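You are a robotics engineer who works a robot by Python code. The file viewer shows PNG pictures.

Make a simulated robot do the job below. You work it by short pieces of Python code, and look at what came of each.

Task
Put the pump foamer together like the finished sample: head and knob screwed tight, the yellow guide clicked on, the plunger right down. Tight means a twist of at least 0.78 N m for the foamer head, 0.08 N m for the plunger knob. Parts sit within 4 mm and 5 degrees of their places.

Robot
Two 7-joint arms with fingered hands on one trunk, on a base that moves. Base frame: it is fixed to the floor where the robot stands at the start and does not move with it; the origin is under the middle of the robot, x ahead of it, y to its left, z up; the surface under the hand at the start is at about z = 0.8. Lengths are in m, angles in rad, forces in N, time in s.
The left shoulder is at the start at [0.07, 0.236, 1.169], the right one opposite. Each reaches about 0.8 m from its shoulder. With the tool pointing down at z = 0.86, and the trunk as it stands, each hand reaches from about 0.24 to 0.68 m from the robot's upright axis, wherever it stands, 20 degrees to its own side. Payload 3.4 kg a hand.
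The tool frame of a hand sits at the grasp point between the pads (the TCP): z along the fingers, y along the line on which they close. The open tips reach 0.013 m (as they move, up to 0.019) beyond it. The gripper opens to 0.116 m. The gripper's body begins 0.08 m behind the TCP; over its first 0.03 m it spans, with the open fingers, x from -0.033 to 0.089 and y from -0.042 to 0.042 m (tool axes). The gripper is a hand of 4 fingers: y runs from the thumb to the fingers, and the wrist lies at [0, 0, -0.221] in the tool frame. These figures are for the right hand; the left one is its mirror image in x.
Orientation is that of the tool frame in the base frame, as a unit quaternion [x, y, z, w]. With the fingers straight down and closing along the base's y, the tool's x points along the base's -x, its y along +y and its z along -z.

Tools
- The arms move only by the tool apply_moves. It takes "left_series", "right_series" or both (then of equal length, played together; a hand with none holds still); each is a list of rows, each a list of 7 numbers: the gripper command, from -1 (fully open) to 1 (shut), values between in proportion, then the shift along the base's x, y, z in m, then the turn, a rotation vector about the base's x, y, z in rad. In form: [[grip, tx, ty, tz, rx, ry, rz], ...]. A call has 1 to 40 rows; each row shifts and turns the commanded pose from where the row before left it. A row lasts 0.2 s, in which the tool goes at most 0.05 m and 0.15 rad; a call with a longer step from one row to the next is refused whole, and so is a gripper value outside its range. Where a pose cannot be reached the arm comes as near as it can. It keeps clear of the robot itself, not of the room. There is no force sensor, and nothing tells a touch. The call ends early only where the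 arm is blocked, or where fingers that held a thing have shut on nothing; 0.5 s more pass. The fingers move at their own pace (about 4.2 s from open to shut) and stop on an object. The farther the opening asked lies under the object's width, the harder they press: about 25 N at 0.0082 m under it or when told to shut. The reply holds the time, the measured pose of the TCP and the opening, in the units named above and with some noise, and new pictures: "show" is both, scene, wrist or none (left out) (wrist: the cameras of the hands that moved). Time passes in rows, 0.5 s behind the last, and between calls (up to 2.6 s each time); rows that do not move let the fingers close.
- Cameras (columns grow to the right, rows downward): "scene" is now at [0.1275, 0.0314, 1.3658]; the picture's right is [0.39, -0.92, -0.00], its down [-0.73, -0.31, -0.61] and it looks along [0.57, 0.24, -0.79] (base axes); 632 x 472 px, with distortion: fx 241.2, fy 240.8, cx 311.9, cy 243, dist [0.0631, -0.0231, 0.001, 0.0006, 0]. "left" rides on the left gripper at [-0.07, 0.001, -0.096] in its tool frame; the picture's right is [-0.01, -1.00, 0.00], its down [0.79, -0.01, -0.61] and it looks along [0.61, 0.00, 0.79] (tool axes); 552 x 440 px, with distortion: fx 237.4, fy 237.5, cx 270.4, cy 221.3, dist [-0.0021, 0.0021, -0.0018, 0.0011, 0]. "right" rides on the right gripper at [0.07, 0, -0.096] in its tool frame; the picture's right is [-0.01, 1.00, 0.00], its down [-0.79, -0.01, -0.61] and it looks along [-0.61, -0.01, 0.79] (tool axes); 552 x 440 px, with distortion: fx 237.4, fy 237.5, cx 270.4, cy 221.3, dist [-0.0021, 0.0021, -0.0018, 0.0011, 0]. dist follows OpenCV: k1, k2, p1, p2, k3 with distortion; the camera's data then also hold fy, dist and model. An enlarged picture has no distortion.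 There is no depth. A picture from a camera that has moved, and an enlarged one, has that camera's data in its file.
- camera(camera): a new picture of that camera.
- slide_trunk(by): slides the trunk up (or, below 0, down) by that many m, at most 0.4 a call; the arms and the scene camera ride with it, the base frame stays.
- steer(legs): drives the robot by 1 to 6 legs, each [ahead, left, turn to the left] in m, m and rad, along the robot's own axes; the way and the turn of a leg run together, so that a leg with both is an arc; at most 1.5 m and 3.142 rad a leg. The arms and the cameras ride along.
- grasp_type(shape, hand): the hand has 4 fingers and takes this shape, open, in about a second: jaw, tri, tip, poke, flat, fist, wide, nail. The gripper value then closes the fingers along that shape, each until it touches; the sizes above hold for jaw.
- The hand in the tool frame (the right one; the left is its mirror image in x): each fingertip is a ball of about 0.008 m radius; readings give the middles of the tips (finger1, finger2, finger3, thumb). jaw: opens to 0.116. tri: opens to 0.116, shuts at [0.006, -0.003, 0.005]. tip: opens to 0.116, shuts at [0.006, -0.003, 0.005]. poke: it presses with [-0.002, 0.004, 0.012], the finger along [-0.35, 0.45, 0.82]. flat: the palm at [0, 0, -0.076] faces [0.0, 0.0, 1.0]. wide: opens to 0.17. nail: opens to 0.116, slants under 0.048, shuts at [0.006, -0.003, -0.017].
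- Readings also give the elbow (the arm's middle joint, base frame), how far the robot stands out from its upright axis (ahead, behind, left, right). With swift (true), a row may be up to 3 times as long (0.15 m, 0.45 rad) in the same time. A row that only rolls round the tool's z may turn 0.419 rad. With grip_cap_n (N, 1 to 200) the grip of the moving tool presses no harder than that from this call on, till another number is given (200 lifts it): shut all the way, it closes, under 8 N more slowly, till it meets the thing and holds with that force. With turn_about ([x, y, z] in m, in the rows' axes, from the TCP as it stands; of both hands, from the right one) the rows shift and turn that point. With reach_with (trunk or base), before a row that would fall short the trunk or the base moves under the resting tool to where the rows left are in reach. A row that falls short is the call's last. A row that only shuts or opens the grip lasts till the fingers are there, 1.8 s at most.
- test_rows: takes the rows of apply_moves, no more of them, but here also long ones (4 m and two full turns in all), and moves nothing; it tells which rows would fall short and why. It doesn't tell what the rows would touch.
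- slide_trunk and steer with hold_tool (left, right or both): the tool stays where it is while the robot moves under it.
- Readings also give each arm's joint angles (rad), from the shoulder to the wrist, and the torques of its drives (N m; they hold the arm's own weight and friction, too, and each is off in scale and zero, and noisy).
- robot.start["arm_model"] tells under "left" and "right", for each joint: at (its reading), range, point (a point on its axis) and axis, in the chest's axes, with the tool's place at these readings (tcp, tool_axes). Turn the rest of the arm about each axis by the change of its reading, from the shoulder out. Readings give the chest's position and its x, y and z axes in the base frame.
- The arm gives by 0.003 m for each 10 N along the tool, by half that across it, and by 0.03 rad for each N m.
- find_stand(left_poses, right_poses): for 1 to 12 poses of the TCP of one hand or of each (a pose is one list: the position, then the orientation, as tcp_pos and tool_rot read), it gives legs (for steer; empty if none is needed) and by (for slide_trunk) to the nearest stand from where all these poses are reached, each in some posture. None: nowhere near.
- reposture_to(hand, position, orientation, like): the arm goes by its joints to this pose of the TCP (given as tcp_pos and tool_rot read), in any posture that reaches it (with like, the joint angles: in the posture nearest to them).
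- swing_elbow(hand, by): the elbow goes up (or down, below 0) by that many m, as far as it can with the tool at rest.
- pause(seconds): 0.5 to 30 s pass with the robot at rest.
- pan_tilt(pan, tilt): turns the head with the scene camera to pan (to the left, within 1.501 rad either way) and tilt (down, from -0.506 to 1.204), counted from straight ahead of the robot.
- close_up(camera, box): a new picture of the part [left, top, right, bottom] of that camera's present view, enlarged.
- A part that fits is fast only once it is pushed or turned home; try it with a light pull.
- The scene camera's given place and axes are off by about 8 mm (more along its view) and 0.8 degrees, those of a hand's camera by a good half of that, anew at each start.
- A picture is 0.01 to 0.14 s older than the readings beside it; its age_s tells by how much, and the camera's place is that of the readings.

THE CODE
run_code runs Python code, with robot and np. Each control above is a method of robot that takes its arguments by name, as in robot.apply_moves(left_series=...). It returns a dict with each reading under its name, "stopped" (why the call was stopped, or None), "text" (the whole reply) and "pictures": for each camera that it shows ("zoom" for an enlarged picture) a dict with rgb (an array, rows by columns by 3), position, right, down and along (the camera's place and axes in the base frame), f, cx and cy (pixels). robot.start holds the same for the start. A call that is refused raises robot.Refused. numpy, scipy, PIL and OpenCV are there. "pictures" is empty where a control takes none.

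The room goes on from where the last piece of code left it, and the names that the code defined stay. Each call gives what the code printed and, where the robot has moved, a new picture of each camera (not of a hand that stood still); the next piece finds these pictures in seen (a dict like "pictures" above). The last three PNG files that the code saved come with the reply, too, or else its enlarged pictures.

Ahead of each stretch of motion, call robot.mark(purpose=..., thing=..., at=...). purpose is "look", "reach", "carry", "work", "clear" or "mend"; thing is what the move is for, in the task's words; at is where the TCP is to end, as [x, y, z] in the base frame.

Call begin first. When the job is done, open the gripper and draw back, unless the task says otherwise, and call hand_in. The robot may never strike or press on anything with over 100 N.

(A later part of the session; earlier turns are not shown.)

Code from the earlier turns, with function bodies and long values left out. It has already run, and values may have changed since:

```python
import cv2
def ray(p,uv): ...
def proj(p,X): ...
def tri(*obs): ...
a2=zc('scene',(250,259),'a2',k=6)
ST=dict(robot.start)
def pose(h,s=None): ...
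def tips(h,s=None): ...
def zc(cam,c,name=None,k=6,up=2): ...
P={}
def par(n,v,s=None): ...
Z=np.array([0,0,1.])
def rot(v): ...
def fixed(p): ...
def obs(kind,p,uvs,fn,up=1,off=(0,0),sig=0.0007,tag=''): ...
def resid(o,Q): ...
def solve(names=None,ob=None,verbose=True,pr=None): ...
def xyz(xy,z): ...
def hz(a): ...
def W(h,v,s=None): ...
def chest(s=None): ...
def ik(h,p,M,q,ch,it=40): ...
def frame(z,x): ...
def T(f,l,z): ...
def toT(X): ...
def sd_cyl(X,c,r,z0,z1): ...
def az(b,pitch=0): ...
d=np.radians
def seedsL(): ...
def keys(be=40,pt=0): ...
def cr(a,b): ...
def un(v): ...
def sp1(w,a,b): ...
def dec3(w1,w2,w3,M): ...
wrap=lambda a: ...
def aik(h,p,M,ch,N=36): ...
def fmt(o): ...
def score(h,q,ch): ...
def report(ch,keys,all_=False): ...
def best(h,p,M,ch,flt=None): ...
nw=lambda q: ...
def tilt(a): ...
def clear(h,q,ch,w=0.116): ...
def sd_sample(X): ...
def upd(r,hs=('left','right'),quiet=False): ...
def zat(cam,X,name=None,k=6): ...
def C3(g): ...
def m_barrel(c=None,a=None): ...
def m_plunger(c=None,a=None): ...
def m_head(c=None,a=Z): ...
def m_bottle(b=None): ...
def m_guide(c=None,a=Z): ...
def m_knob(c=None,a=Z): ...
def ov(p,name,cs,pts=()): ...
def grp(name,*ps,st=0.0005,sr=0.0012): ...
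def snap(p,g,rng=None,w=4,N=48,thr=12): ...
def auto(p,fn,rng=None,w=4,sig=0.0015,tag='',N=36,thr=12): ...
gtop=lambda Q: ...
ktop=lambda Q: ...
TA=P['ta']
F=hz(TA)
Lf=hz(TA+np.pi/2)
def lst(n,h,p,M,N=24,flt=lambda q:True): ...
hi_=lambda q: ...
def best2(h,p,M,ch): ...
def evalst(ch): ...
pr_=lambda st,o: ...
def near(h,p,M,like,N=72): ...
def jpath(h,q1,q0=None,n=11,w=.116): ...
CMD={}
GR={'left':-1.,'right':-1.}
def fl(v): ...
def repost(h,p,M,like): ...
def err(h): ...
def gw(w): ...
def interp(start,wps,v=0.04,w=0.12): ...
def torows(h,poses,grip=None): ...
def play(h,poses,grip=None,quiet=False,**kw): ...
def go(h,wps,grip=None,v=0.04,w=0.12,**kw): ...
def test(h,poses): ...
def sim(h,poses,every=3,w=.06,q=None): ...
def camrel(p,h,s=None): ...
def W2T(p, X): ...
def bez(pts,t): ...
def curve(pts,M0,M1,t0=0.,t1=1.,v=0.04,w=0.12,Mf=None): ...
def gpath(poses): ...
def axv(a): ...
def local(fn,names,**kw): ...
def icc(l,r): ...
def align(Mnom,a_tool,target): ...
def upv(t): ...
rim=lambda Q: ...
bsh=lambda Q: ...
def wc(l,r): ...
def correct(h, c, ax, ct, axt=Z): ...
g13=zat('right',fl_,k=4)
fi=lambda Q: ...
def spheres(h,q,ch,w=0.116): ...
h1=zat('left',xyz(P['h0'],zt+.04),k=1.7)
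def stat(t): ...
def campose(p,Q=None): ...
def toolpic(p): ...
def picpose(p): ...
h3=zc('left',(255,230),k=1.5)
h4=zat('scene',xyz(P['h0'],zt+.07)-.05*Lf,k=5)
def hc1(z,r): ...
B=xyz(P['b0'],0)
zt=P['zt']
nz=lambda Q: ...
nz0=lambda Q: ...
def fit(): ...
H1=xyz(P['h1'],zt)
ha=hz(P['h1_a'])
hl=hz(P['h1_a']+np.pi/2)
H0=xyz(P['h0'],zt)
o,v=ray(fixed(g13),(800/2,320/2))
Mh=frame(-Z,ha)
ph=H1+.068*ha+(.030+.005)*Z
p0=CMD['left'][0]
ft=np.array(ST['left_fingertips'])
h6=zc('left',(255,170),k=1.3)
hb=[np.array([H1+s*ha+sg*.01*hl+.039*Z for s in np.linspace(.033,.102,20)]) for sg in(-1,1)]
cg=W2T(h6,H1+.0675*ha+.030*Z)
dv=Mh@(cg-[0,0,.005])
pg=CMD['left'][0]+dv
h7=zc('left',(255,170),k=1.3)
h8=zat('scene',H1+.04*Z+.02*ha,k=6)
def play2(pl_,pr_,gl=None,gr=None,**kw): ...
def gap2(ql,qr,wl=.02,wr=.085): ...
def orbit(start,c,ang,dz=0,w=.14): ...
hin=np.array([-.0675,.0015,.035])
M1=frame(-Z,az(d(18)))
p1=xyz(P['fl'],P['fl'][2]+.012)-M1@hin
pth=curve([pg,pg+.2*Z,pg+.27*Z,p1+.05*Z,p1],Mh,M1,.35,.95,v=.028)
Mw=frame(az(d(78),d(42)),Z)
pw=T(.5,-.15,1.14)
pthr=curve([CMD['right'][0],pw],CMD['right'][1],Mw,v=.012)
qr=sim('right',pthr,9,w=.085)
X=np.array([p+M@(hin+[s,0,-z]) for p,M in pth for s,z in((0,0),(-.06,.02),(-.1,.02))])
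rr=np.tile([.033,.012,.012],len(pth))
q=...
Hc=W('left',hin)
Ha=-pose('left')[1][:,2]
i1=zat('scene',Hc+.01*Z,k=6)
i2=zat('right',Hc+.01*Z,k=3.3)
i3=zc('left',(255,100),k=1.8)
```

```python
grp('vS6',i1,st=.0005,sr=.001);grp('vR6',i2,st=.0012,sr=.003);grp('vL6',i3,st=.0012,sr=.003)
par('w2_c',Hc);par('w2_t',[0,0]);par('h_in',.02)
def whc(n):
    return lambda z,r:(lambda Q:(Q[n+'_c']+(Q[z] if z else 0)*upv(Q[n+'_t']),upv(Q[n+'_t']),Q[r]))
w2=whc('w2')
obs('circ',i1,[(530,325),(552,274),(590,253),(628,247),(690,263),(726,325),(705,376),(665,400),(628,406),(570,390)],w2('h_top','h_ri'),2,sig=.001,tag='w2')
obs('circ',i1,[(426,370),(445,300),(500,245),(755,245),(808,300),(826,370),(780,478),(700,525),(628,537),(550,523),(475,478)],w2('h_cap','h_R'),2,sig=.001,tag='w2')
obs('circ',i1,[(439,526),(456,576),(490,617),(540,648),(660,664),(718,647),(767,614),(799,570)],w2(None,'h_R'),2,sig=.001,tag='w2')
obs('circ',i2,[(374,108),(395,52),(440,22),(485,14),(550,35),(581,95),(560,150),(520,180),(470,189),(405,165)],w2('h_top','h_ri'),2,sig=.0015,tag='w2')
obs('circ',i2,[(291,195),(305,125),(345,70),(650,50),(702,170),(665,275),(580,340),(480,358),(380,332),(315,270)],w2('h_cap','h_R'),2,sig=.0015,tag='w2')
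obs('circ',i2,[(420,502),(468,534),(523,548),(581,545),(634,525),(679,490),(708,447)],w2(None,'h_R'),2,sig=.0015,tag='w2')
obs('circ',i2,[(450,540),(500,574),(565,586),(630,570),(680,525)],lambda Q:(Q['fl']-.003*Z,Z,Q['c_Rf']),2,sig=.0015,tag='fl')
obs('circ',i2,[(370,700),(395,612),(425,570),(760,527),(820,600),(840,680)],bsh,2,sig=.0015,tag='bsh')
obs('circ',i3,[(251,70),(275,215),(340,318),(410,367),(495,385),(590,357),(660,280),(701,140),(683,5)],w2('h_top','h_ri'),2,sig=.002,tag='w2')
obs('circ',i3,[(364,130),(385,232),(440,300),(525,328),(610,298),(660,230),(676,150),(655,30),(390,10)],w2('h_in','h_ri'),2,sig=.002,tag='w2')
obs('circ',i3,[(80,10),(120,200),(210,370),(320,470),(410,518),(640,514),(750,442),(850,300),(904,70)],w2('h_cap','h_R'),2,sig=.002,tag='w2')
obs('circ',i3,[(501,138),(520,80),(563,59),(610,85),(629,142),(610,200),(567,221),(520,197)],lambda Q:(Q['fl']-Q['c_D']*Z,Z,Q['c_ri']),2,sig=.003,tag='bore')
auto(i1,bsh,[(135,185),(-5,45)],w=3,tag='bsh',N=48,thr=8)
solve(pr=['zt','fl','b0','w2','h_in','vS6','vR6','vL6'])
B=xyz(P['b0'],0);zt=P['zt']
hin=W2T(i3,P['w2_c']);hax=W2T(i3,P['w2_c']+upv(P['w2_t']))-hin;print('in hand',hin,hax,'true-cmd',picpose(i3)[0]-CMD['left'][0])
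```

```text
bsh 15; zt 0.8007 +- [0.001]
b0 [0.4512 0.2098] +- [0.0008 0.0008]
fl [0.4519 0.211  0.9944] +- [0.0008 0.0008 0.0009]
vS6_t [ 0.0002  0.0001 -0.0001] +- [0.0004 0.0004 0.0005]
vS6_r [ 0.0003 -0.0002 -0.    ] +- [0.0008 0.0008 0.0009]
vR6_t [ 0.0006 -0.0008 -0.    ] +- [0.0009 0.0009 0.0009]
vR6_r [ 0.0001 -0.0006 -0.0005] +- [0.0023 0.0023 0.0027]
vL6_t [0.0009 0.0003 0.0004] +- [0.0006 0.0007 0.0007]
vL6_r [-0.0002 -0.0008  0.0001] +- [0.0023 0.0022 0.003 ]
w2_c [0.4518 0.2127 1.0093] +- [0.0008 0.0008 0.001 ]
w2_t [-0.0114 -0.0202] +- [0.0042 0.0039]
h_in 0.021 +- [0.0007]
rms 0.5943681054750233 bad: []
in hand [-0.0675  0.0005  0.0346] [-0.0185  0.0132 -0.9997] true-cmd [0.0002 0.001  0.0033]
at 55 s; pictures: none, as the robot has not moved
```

```python
AX=np.array([0.4517,0.2107,0])
pa,Ma=correct('left',P['w2_c'],upv(P['w2_t']*.8),AX+1.0*Z)
(pa,Ma),=orbit((pa,Ma),AX,-.04)
go('left',[(pa,Ma,.005),(pa-.016*Z,Ma,.003)]);print(ST['left_fingertips'])
def look_head(z,cams=('scene','right','left'),gs=('vS6','vR6','vL6'),ax=None):
    ax=AX if ax is None else ax;out=[]
    for k,(c,g_) in enumerate(zip(cams,gs)):
        p=zat(c,ax+(z+.01)*Z,k=6 if c=='scene' else 3.3) if c!='left' else zc('left',(255,100),k=1.8);p['grp']=g_
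        ov(p,'o%d'%(k+1),m_head(ax+z*Z)+m_bottle()[:1]);out.append(p)
    return out
j=look_head(.984)
```

```text
! left joints allow a turn about the tool's z of [5.934, 0.0]
t 57.6 left p [0.5087 0.247  1.0143] T [0.5579 0.0923 1.0143] z [-0.008 -0.017 -1.   ] x [ 0.848  0.531 -0.015] w 0.0161 
   q [1.847, 0.749, -1.873, 1.848, -1.389, 1.403, 2.915] elbT [0.391 0.348 1.284] tau [10.29, -0.32, 6.05, -0.76, 0.22, 0.08, -0.03]
  err left [ 0.0002  0.0003 -0.0001] [-0.001  -0.0021 -0.0028] chest z 1.2285
  clr sam 0.194 tab 0.273 roo 0.167 bot 0.086 bod 0.208
[[-0.0182, 0.0169, 0.0047], [0.0191, 0.0168, 0.0046], [0.0185, -0.0145, 0.0044], [-0.019, -0.0147, 0.0052]]
at 58 s; pictures: scene, left, o1.png, o2.png, o3.png
```

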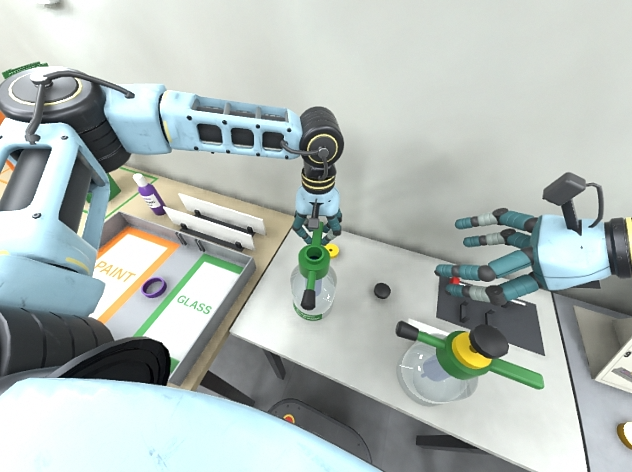

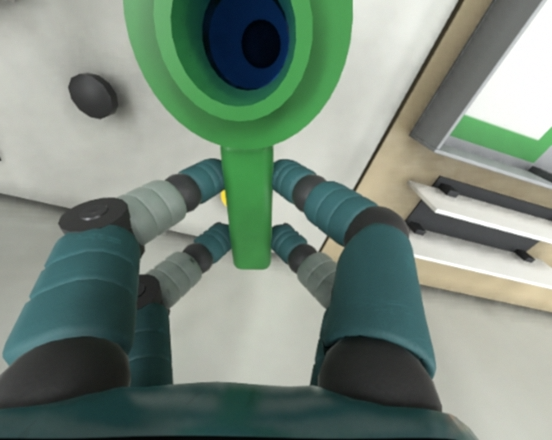

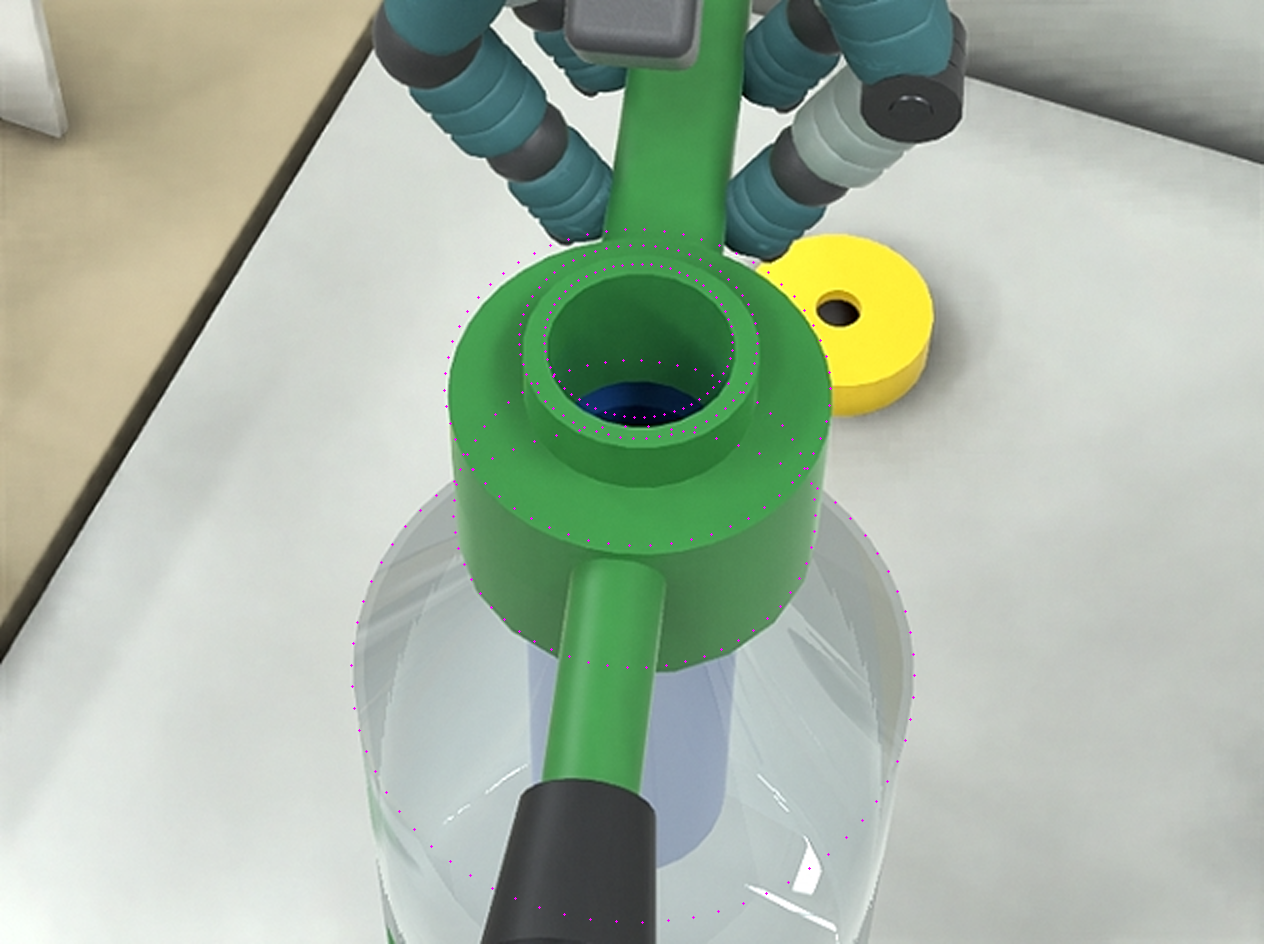

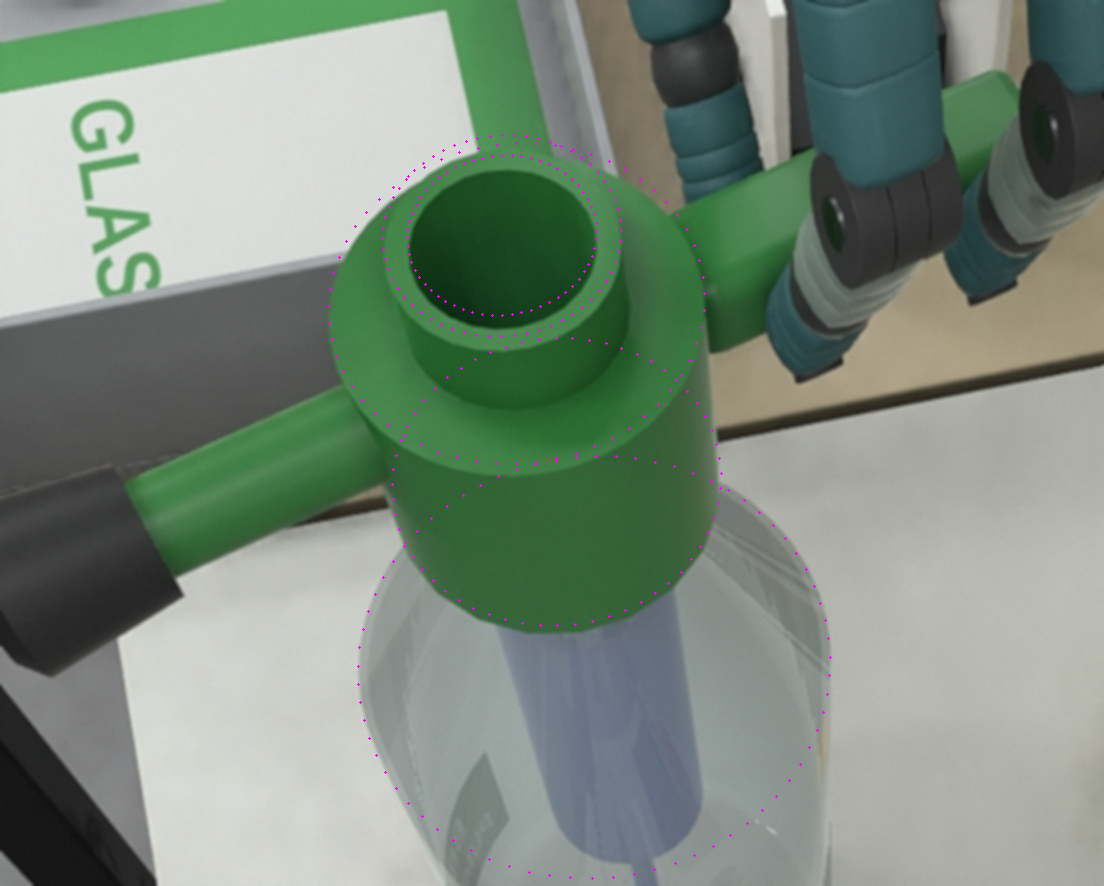

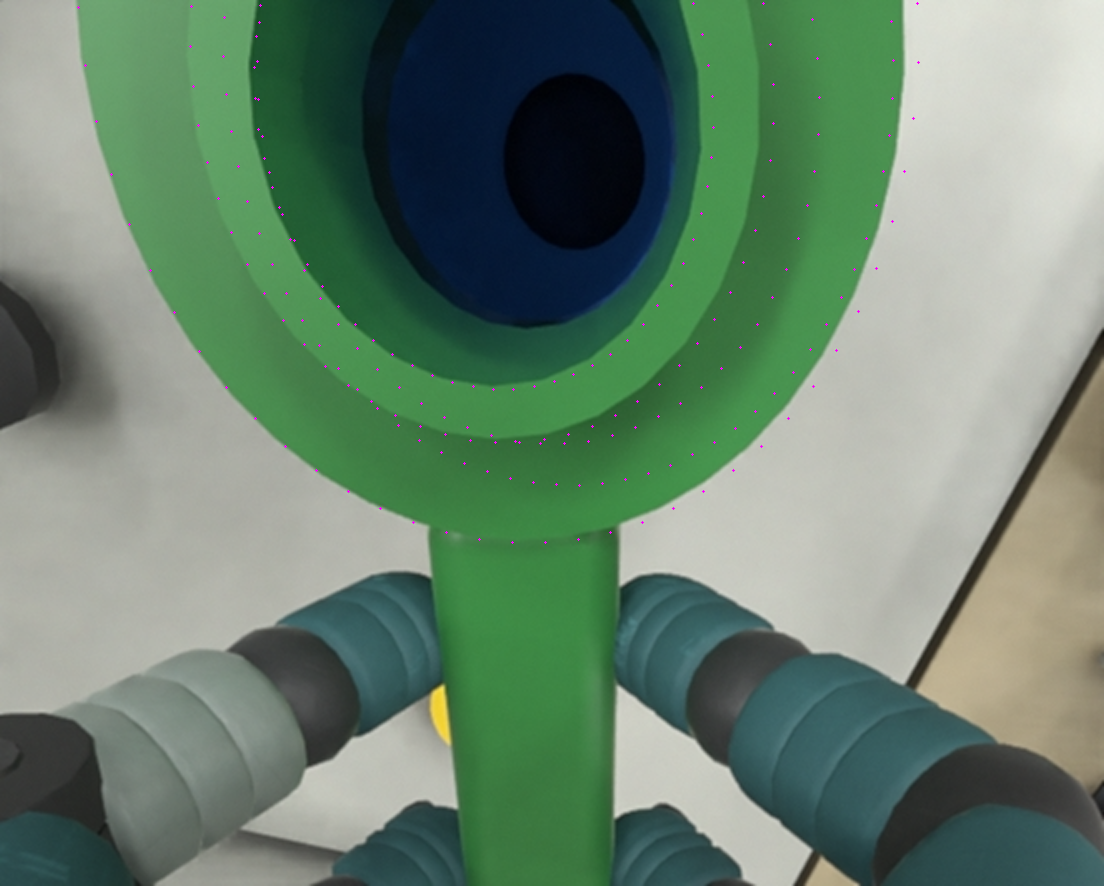

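```python
import io,contextlib
def track(items,names,ws=(9,4,2.5)):
    for w_ in ws:
        def fit():
            for p,fn,rng,sg in items: auto(p,fn,rng,w=w_,sig=sg,N=36,thr=8)
        with contextlib.redirect_stdout(io.StringIO()): ob=local(fit,names,verbose=False)
    return round(float(np.sqrt(np.mean(np.concatenate([resid(o,P) for o in ob])**2))),2)
par('hw_c',AX+.982*Z);par('hw_t',[0,0],.02);par('bw',P['b0']);hw=whc('hw')
bw=lambda Q:(xyz(Q['bw'],Q['zt']+Q['b_sh']),Z,Q['b_R'])
def meas_head(save=True,other='right',g_='vR6'):
    s=zat('scene',P['hw_c']+.0*Z,k=6);s['grp']='vS6';r=zat(other,P['hw_c']+.0*Z,k=3.3);r['grp']=g_
    e=track([(s,hw('h_top','h_ri'),None,.001),(r,hw('h_top','h_ri'),None,.0015),(s,hw(None,'h_R'),[(-160,-20)],.002),(r,hw(None,'h_R'),[(-140,-20)],.002)],['hw_c','hw_t'])
    e2=track([(s,bw,[(140,185),(-5,40)],.001),(r,bw,[(150,200),(-10,45)],.0015)],['bw'])
    print('head',P['hw_c'],'tilt',P['hw_t'],e,'bottle',P['bw'],e2)
    if save:
        for k,p in enumerate((s,r)): ov(p,'o%d'%(k+1),m_head(P['hw_c'],upv(P['hw_t']))+m_bottle(P['bw'])[:1])
    return s,r
def inhand_shift(ref,box=(255,100),k=1.8):
    p=zc(ref['cam'],box,k=k);a=cv2.cvtColor(ref['rgb'],cv2.COLOR_RGB2GRAY);b=cv2.cvtColor(p['rgb'],cv2.COLOR_RGB2GRAY);return p
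par('hi_c',hin);hic=lambda z,r:(lambda Q:(Q['hi_c']+Q[z]*hax,hax,Q[r]))
def meas_in():
    p=toolpic(zc('left',(255,100),k=1.8));e=track([(p,hic('h_top','h_ri'),None,.002),(p,hic('h_cap','h_R'),[(-190,-110),(-70,10)],.002)],['hi_c'],(12,5,3));print('in hand',P['hi_c']-hin,e);return p
meas_head(False);meas_in()
p_,M_=CMD['left'];go('left',[(p_-.003*Z,M_,.0015)]);print(ST['left_fingertips'])
meas_head();meas_in();
```

```text
head [0.4515 0.2103 0.9821] tilt [ 0.0004 -0.0062] 0.22 bottle [0.4514 0.2101] 0.26
in hand [-0.0001  0.     -0.    ] 0.3
! left joints allow a turn about the tool's z of [5.934, 0.0]
t 58.1 left p [0.5088 0.247  1.014 ] T [0.558  0.0923 1.014 ] z [-0.008 -0.017 -1.   ] x [ 0.848  0.531 -0.015] w 0.0162 
   q [1.845, 0.749, -1.873, 1.848, -1.391, 1.401, 2.915] elbT [0.388 0.348 1.278] tau [8.23, -0.96, 4.47, -0.59, 0.29, 0.06, -0.05]
  err left [0.0003 0.0003 0.0026] [-0.001  -0.0021 -0.0028] chest z 1.2286
  clr sam 0.194 tab 0.272 roo 0.167 bot 0.085 bod 0.208
[[-0.0182, 0.0169, 0.0047], [0.019, 0.0171, 0.0041], [0.0185, -0.0145, 0.0044], [-0.019, -0.0147, 0.0052]]
head [0.4526 0.211  0.9808] tilt [-0.0007 -0.0049] 0.31 bottle [0.4527 0.2107] 0.74
in hand [-0.      0.     -0.0004] 0.29
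at 58 s; pictures: scene, o1.png, o2.png
```

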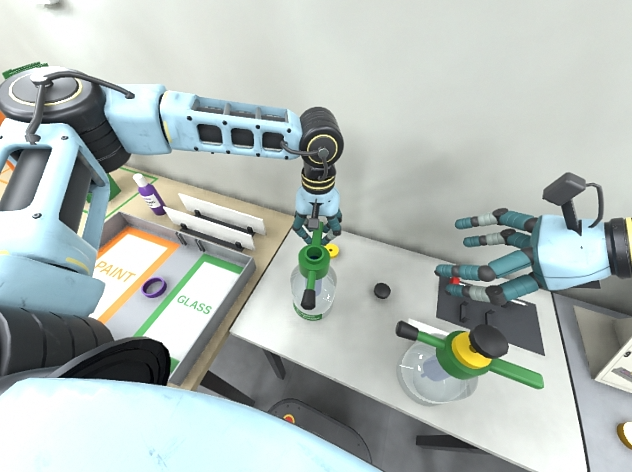

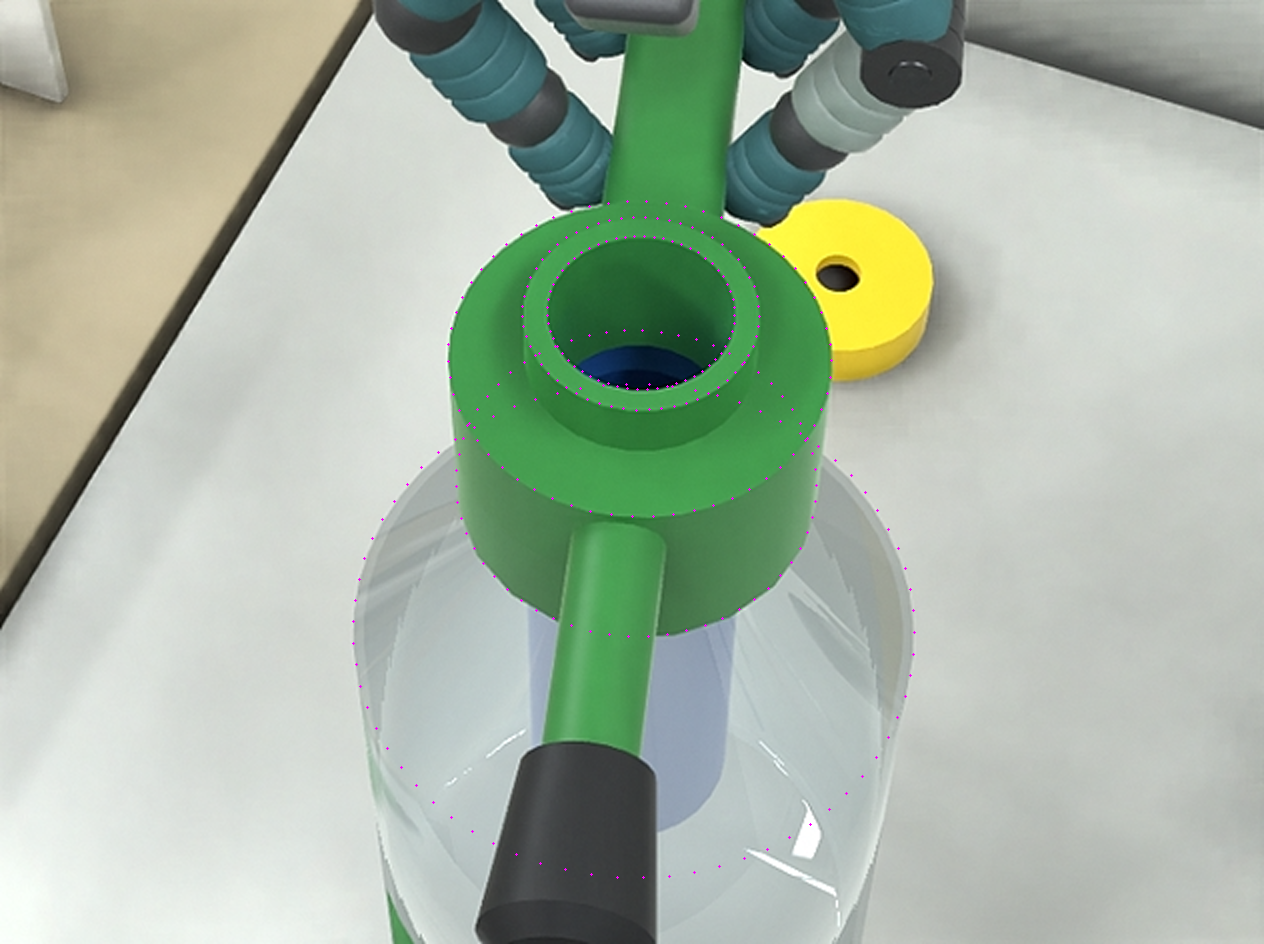

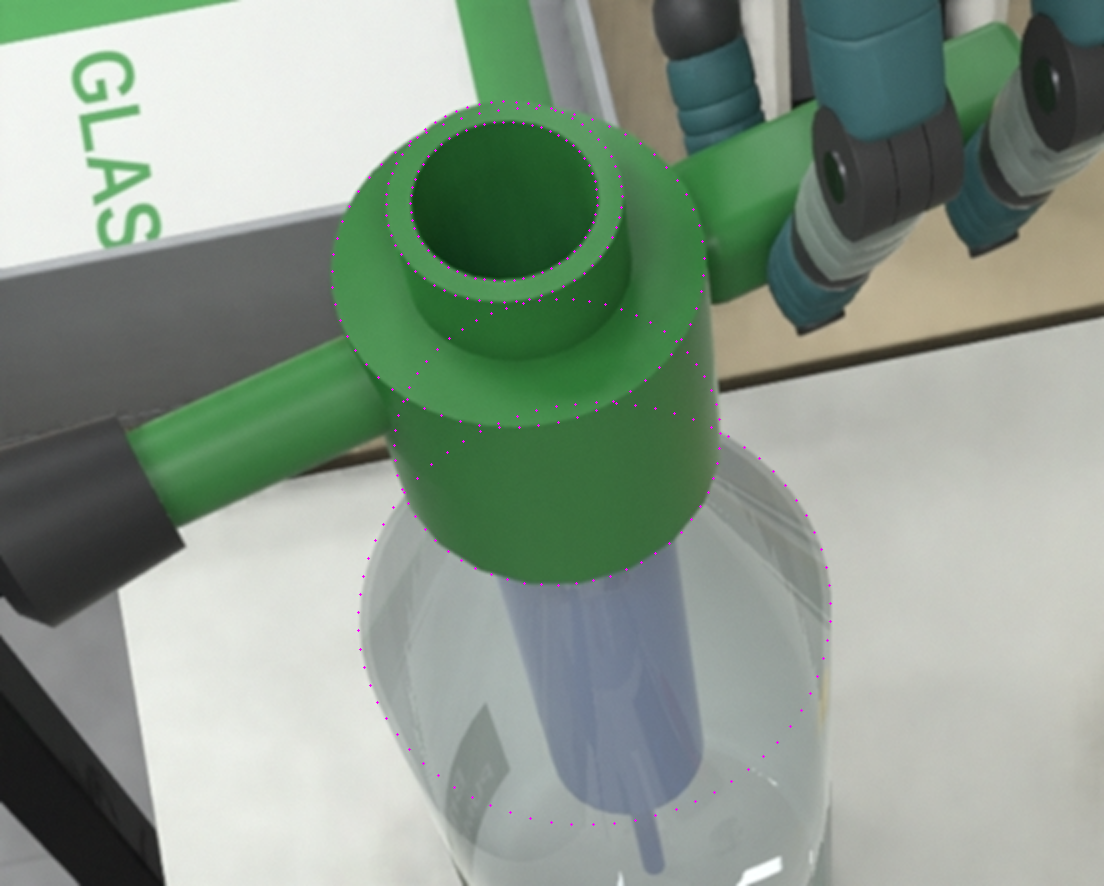

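```python
p_,M_=CMD['left'];cL=p_+M_@hin;cL[2]=0;print(cL)
pth=orbit((p_,M_),cL,-d(90),-.0005,w=.11)
robot.mark(purpose='work',thing='foamer head',at=fl(pth[-1][0]))
play('left',pth);print(ST['left_fingertips'])
meas_head();meas_in();
s=zat('scene',B+.88*Z,'o3',k=5)
```

```text
[0.4514 0.2097 0.    ]
! left joints allow a turn about the tool's z of [4.538, -1.396]
t 61.6 left p [0.4877 0.1516 1.0118] T [0.5107 0.0068 1.0118] z [-0.013  0.009 -1.   ] x [ 0.534 -0.846 -0.015] w 0.016 
   q [1.78, 0.527, -1.772, 1.902, -1.422, 1.438, 1.641] elbT [0.42  0.294 1.276] tau [8.89, -0.82, 5.22, -0.48, 0.39, -0.03, -0.03]
  err left [-0.0006 -0.001   0.0009] [-0.0003 -0.0028  0.0008] chest z 1.2285
  clr sam 0.098 tab 0.271 roo 0.224 bot 0.085 bod 0.179
[[-0.0182, 0.0169, 0.0047], [0.019, 0.0171, 0.0041], [0.0185, -0.0145, 0.0044], [-0.0192, -0.0163, 0.0052]]
head [0.4546 0.2106 0.9767] tilt [-0.0022 -0.0069] 0.26 bottle [0.4528 0.2099] 0.6
in hand [ 0.     -0.0005 -0.0007] 0.42
at 62 s; pictures: scene, left, o1.png, o2.png, o3.png
```

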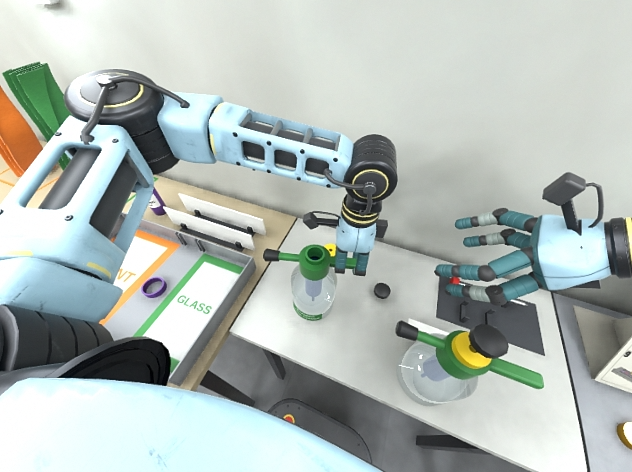

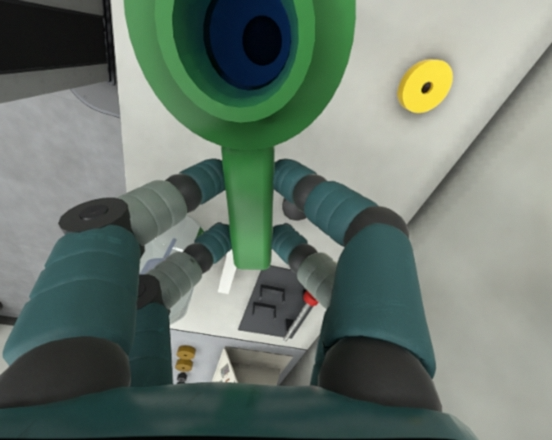

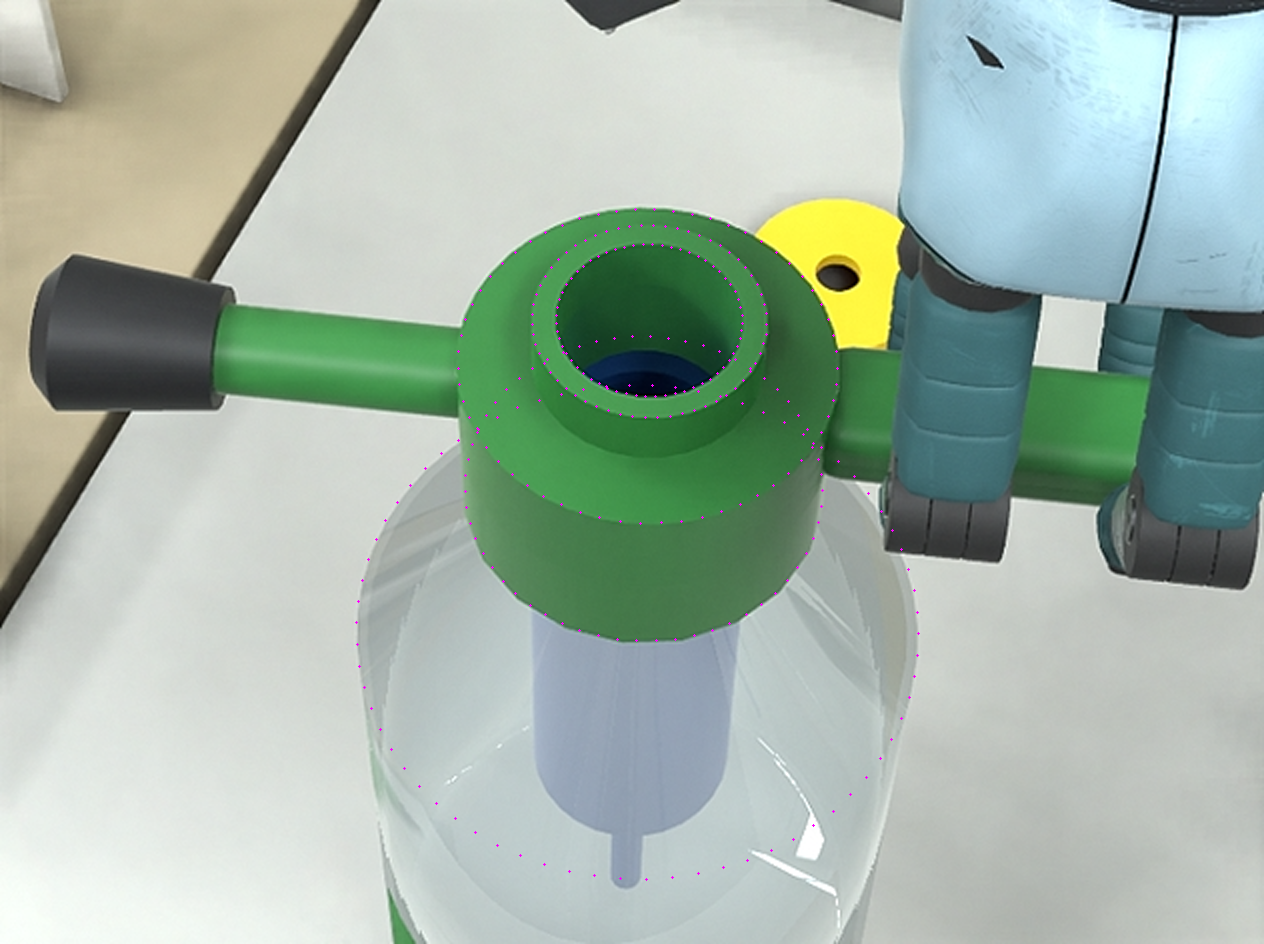

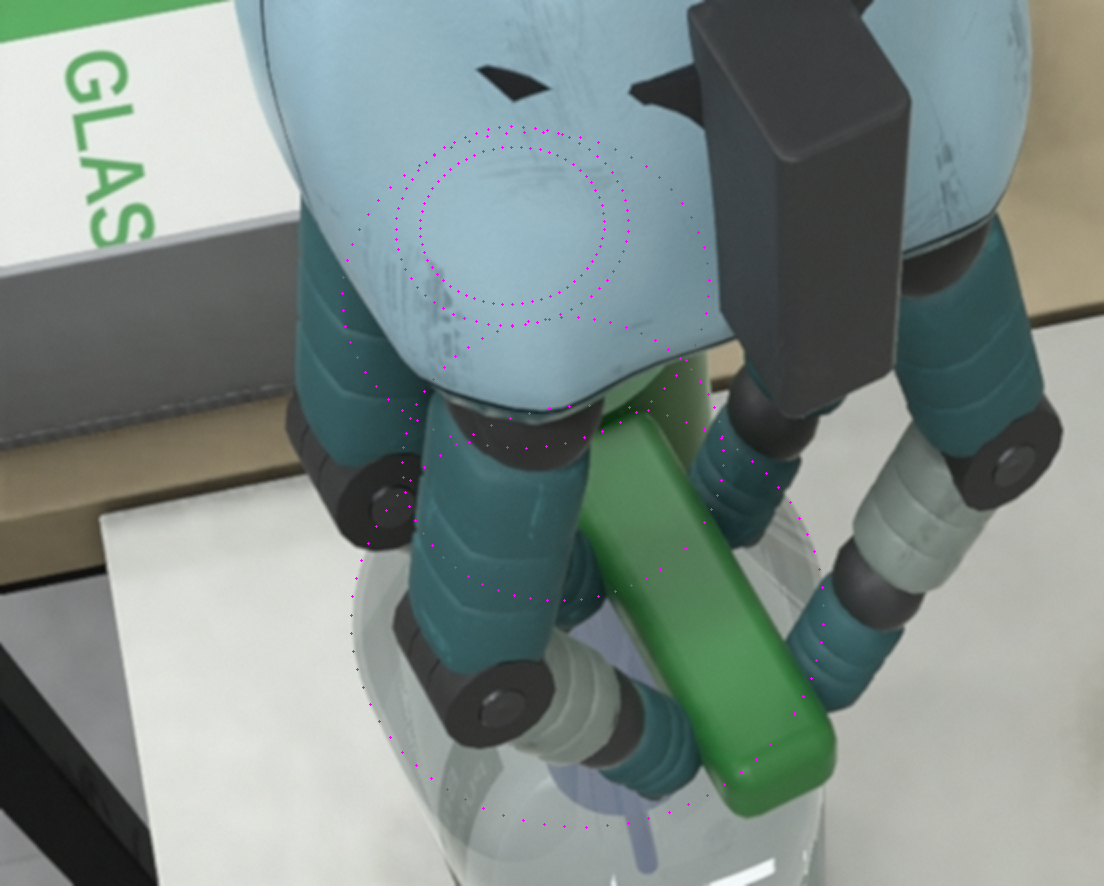

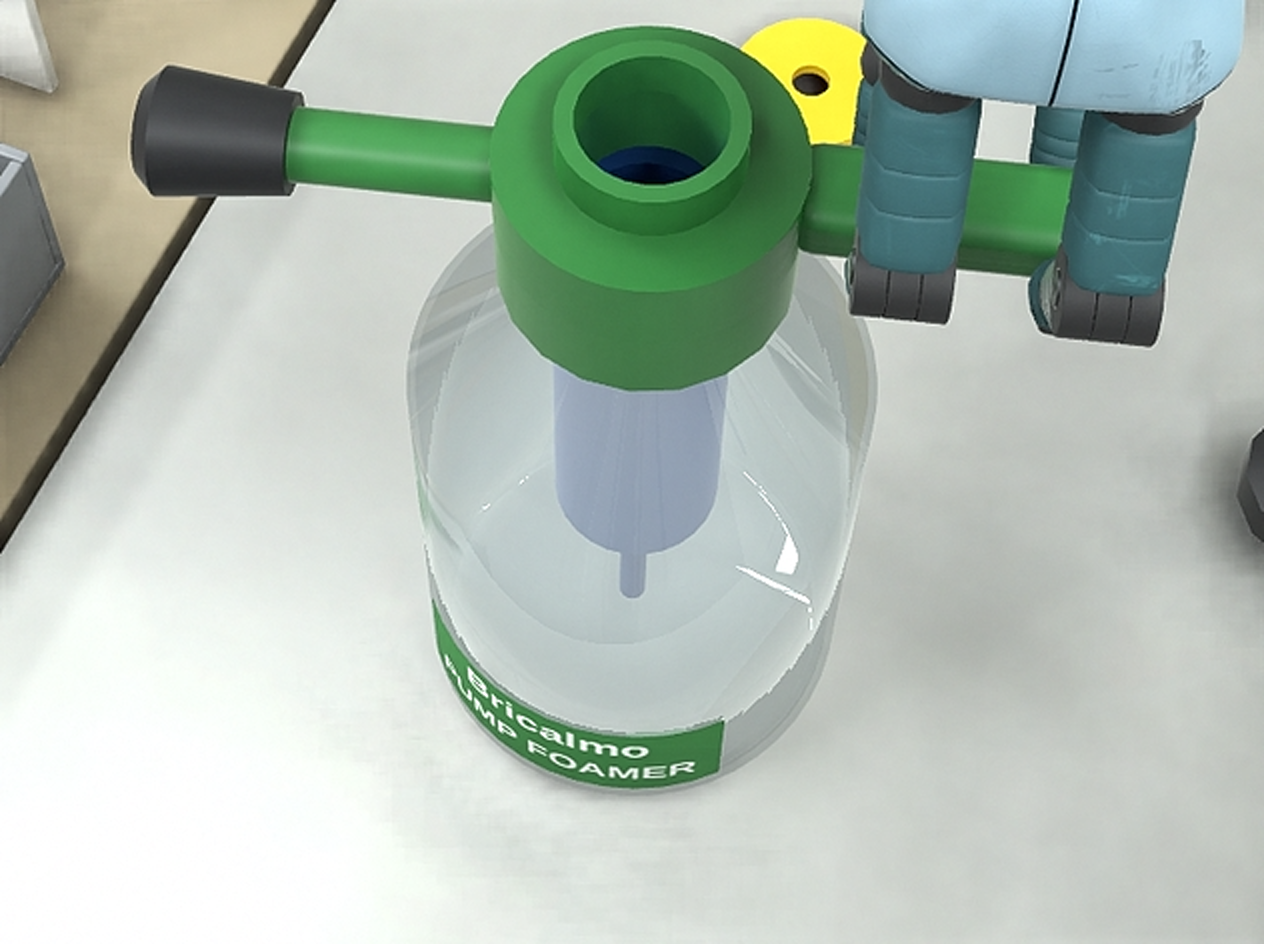

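```python
def label_angle(p=None,b=None):
    p=p or zat('scene',B+.85*Z,k=5);b=P['bw'] if b is None else b
    q=fixed(p);an=np.arange(90,300,.5);X=np.array([xyz(b,zt+.022)+.0562*az(d(a)) for a in an]);uv=proj(q,X).astype(np.float32)
    v=cv2.remap(p['rgb'].astype(np.float32),uv[None,:,0],uv[None,:,1],cv2.INTER_LINEAR)[0];gm=v[:,1]-(v[:,0]+v[:,2])/2>30
    return an[gm].min(),an[gm].max()
def band(p):
    q=fixed(p);u0,v0=proj(q,P['hw_c']+P['h_top']*Z)[0];col=p['rgb'][int(v0):int(v0)+45,int(u0)-3:int(u0)+4].astype(float).mean(1)
    x=np.arange(0,44,.1);G=np.interp(x,range(45),col[:,1]-col[:,2]);Bl=np.interp(x,range(45),col[:,2])
    i=np.argmax(G<0);j=i+25+np.argmax(Bl[i+25:]<(Bl[i:i+60].max()+Bl[i+25:].min())/2);return round((j-i)*.1,1)
print('label before',label_angle(h4,P['b0']),'now',label_angle(s));print('band',band(j[0]))
s1=zat('scene',P['hw_c']);print(band(s1))
pth=orbit(CMD['left'],cL,-d(120),-.0013,w=.12);pth=[(p-.001*Z,M) for p,M in pth]
robot.mark(purpose='work',thing='foamer head',at=fl(pth[-1][0]))
play('left',pth);print(ST['left_fingertips'])
P['hw_c']=AX+.979*Z;meas_head();meas_in();
s=zat('scene',B+.88*Z,'o3',k=5);print(label_angle(s))
```

```text
label before (np.float64(136.5), np.float64(224.5)) now (np.float64(130.5), np.float64(223.5))
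band 19.1
10.9
! left joints allow a turn about the tool's z of [2.618, -3.316]
t 65.9 left p [0.3837 0.2059 1.0105] T [0.4264 0.0884 1.0105] z [ 0.02  0.01 -1.  ] x [-0.999 -0.04  -0.02 ] w 0.0163 
   q [1.787, 0.941, -1.759, 2.398, -1.517, 1.468, -0.356] elbT [0.358 0.387 1.267] tau [5.84, -0.5, 3.39, -0.24, -0.07, 0.19, -0.01]
  err left [ 0.0003 -0.0003  0.0019] [ 0.0016 -0.0035  0.0014] chest z 1.2276
  clr sam 0.146 tab 0.270 roo 0.204 bot 0.084 bod 0.119
[[-0.0188, 0.0175, 0.0043], [0.019, 0.0171, 0.0041], [0.0185, -0.0145, 0.0044], [-0.0192, -0.0163, 0.0052]]
head [0.4525 0.209  0.9789] tilt [-0.0032 -0.0003] 0.41 bottle [0.4534 0.2091] 0.42
in hand [ 0.     -0.0005 -0.0009] 0.36
(np.float64(142.0), np.float64(221.5))
at 66 s; pictures: scene, left, o1.png, o2.png, o3.png
```

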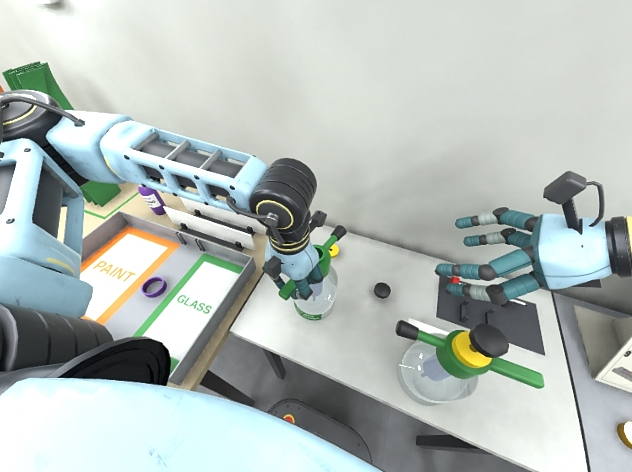

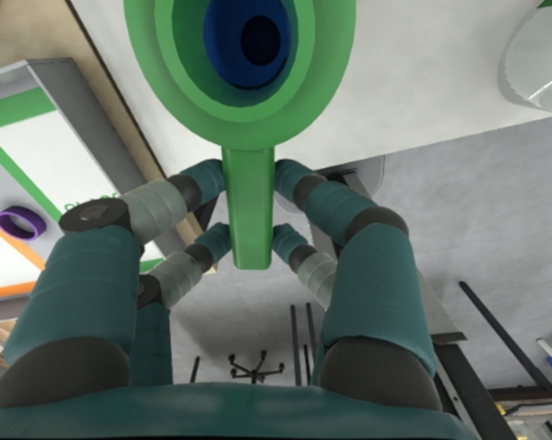

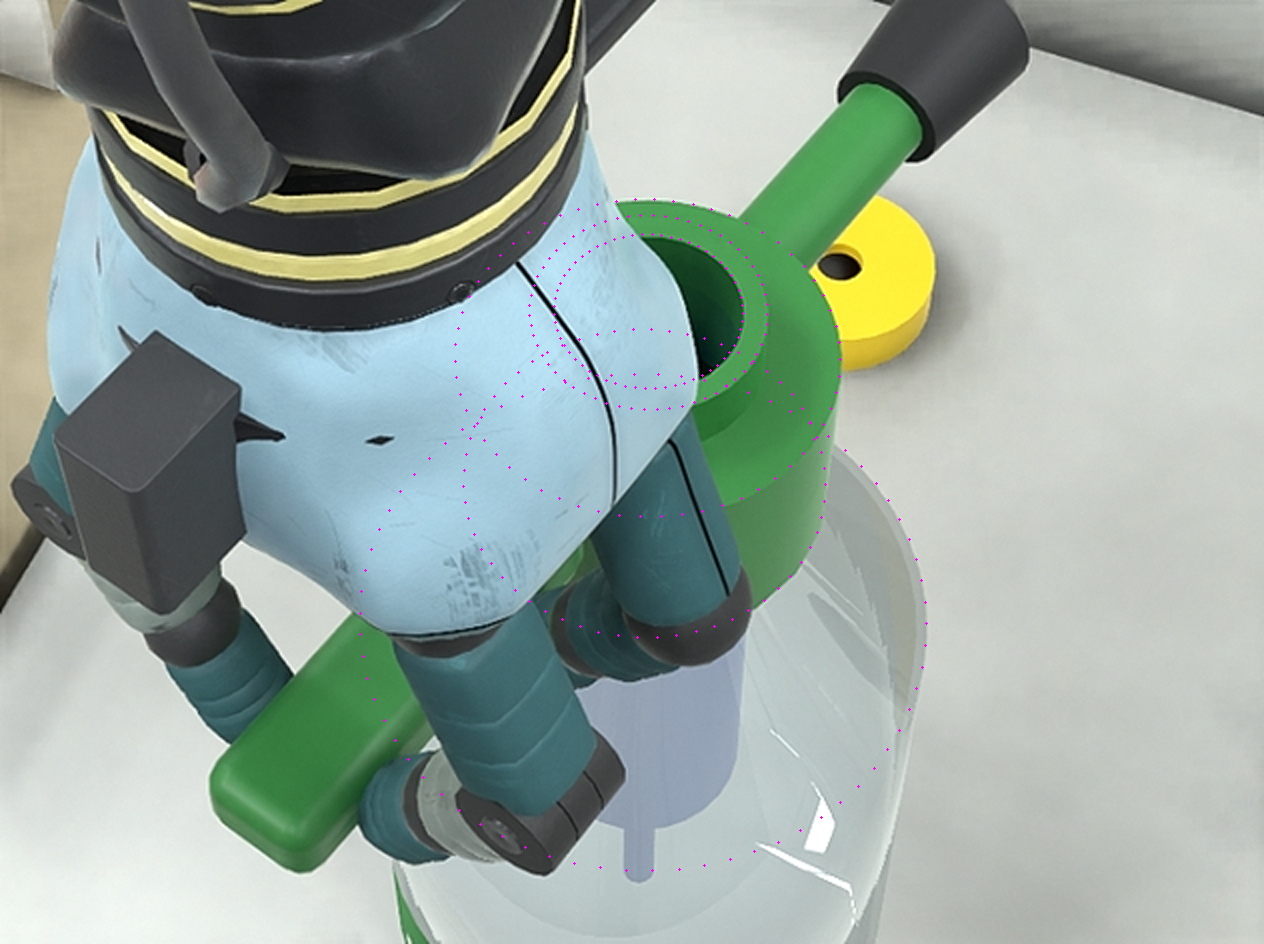

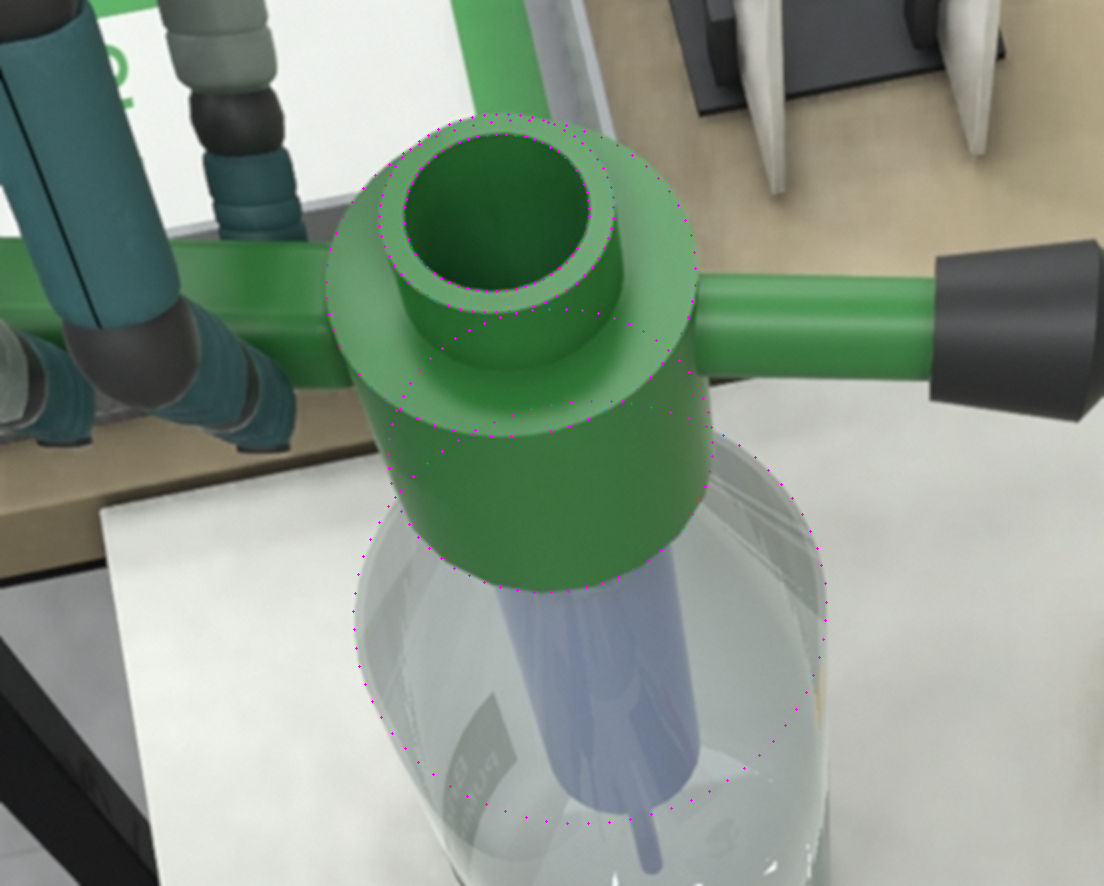

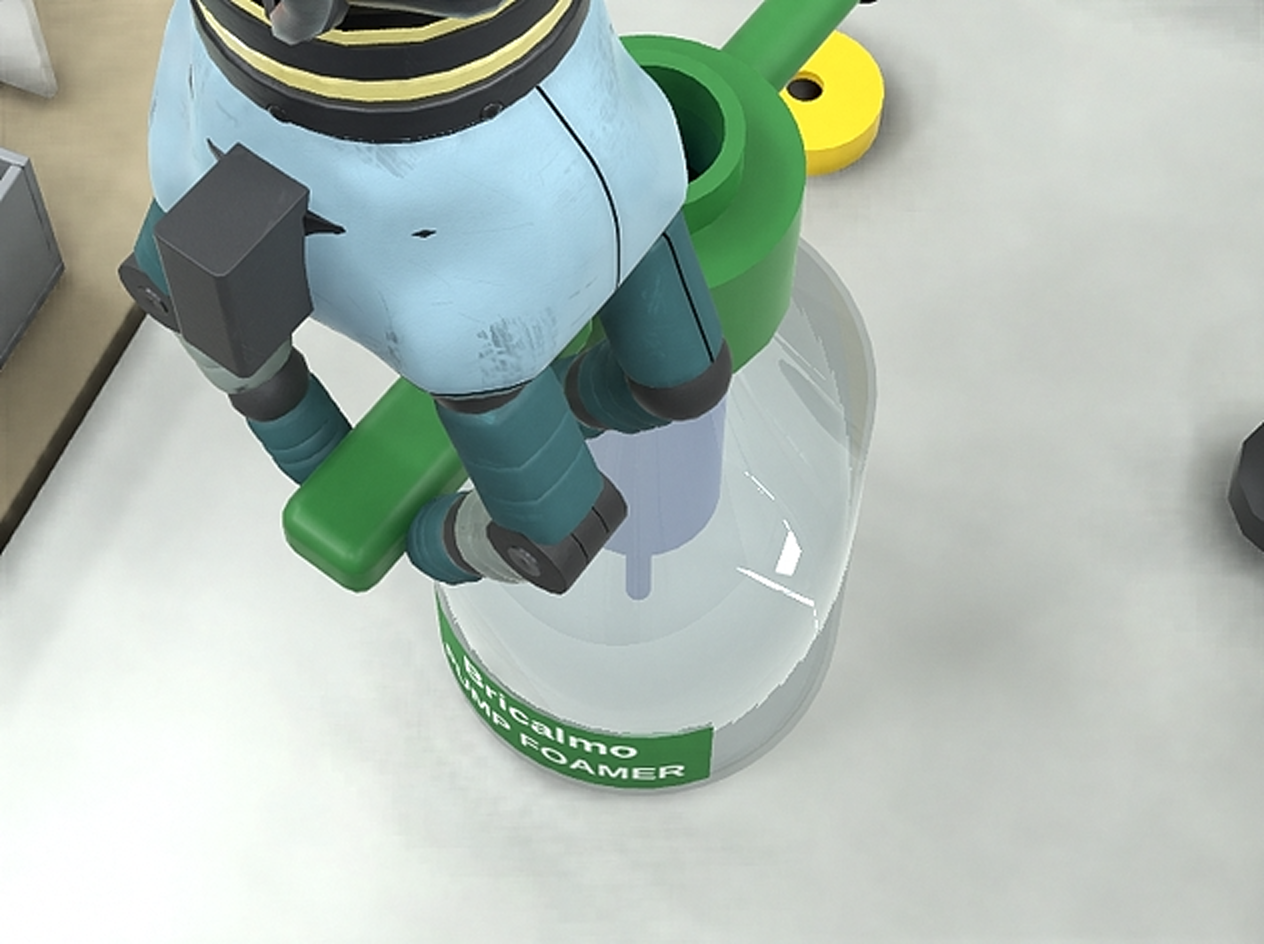

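```python
pth=orbit(CMD['left'],cL,-d(120),-.0012,w=.12)
sim('left',pth,20,w=.016)
robot.mark(purpose='work',thing='foamer head',at=fl(pth[-1][0]))
play('left',pth);print(ST['left_fingertips'])
P['hw_c']=AX+.9775*Z;meas_head();meas_in();
s=zat('scene',B+.88*Z,'o3',k=5);print(label_angle(s))
```

```text
0  [0.428 0.096 1.009] [ 1.78  0.97 -1.77  2.39 -1.53  1.47 -0.51] elb [0.35 0.39 1.26] sam 0.152 tab 0.267 roo 0.194 bot 0.080 bod 0.124
17  [0.539 0.122 1.007] [ 1.73  0.9  -1.75  1.95 -1.49  1.47 -2.85] elb [0.37 0.38 1.25] sam 0.194 tab 0.265 roo 0.173 bot 0.079 bod 0.209
! left joints allow a turn about the tool's z of [0.0, -5.76]
t 69.9 left p [0.4805 0.2708 1.0111] T [0.5376 0.1231 1.0111] z [-0.006 -0.02  -1.   ] x [ 0.463  0.886 -0.021] w 0.0163 
   q [1.728, 0.902, -1.735, 1.962, -1.478, 1.485, -2.845] elbT [0.366 0.376 1.252] tau [7.75, -1.14, 4.79, -0.14, -0.16, -0.32, -0.02]
  err left [-0.0018  0.0005  0.0037] [-0.0017  0.006   0.0036] chest z 1.2272
  clr sam 0.196 tab 0.269 roo 0.176 bot 0.082 bod 0.208
[[-0.0188, 0.0175, 0.0043], [0.019, 0.0171, 0.0041], [0.0185, -0.0145, 0.0044], [-0.0192, -0.0163, 0.0052]]
head [0.4503 0.2104 0.9779] tilt [0.0111 0.0025] 0.35 bottle [0.4495 0.2095] 0.63
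in hand [ 0.0001 -0.0006 -0.0011] 0.41
(np.float64(129.5), np.float64(210.5))
at 70 s; pictures: scene, left, o1.png, o2.png, o3.png
```

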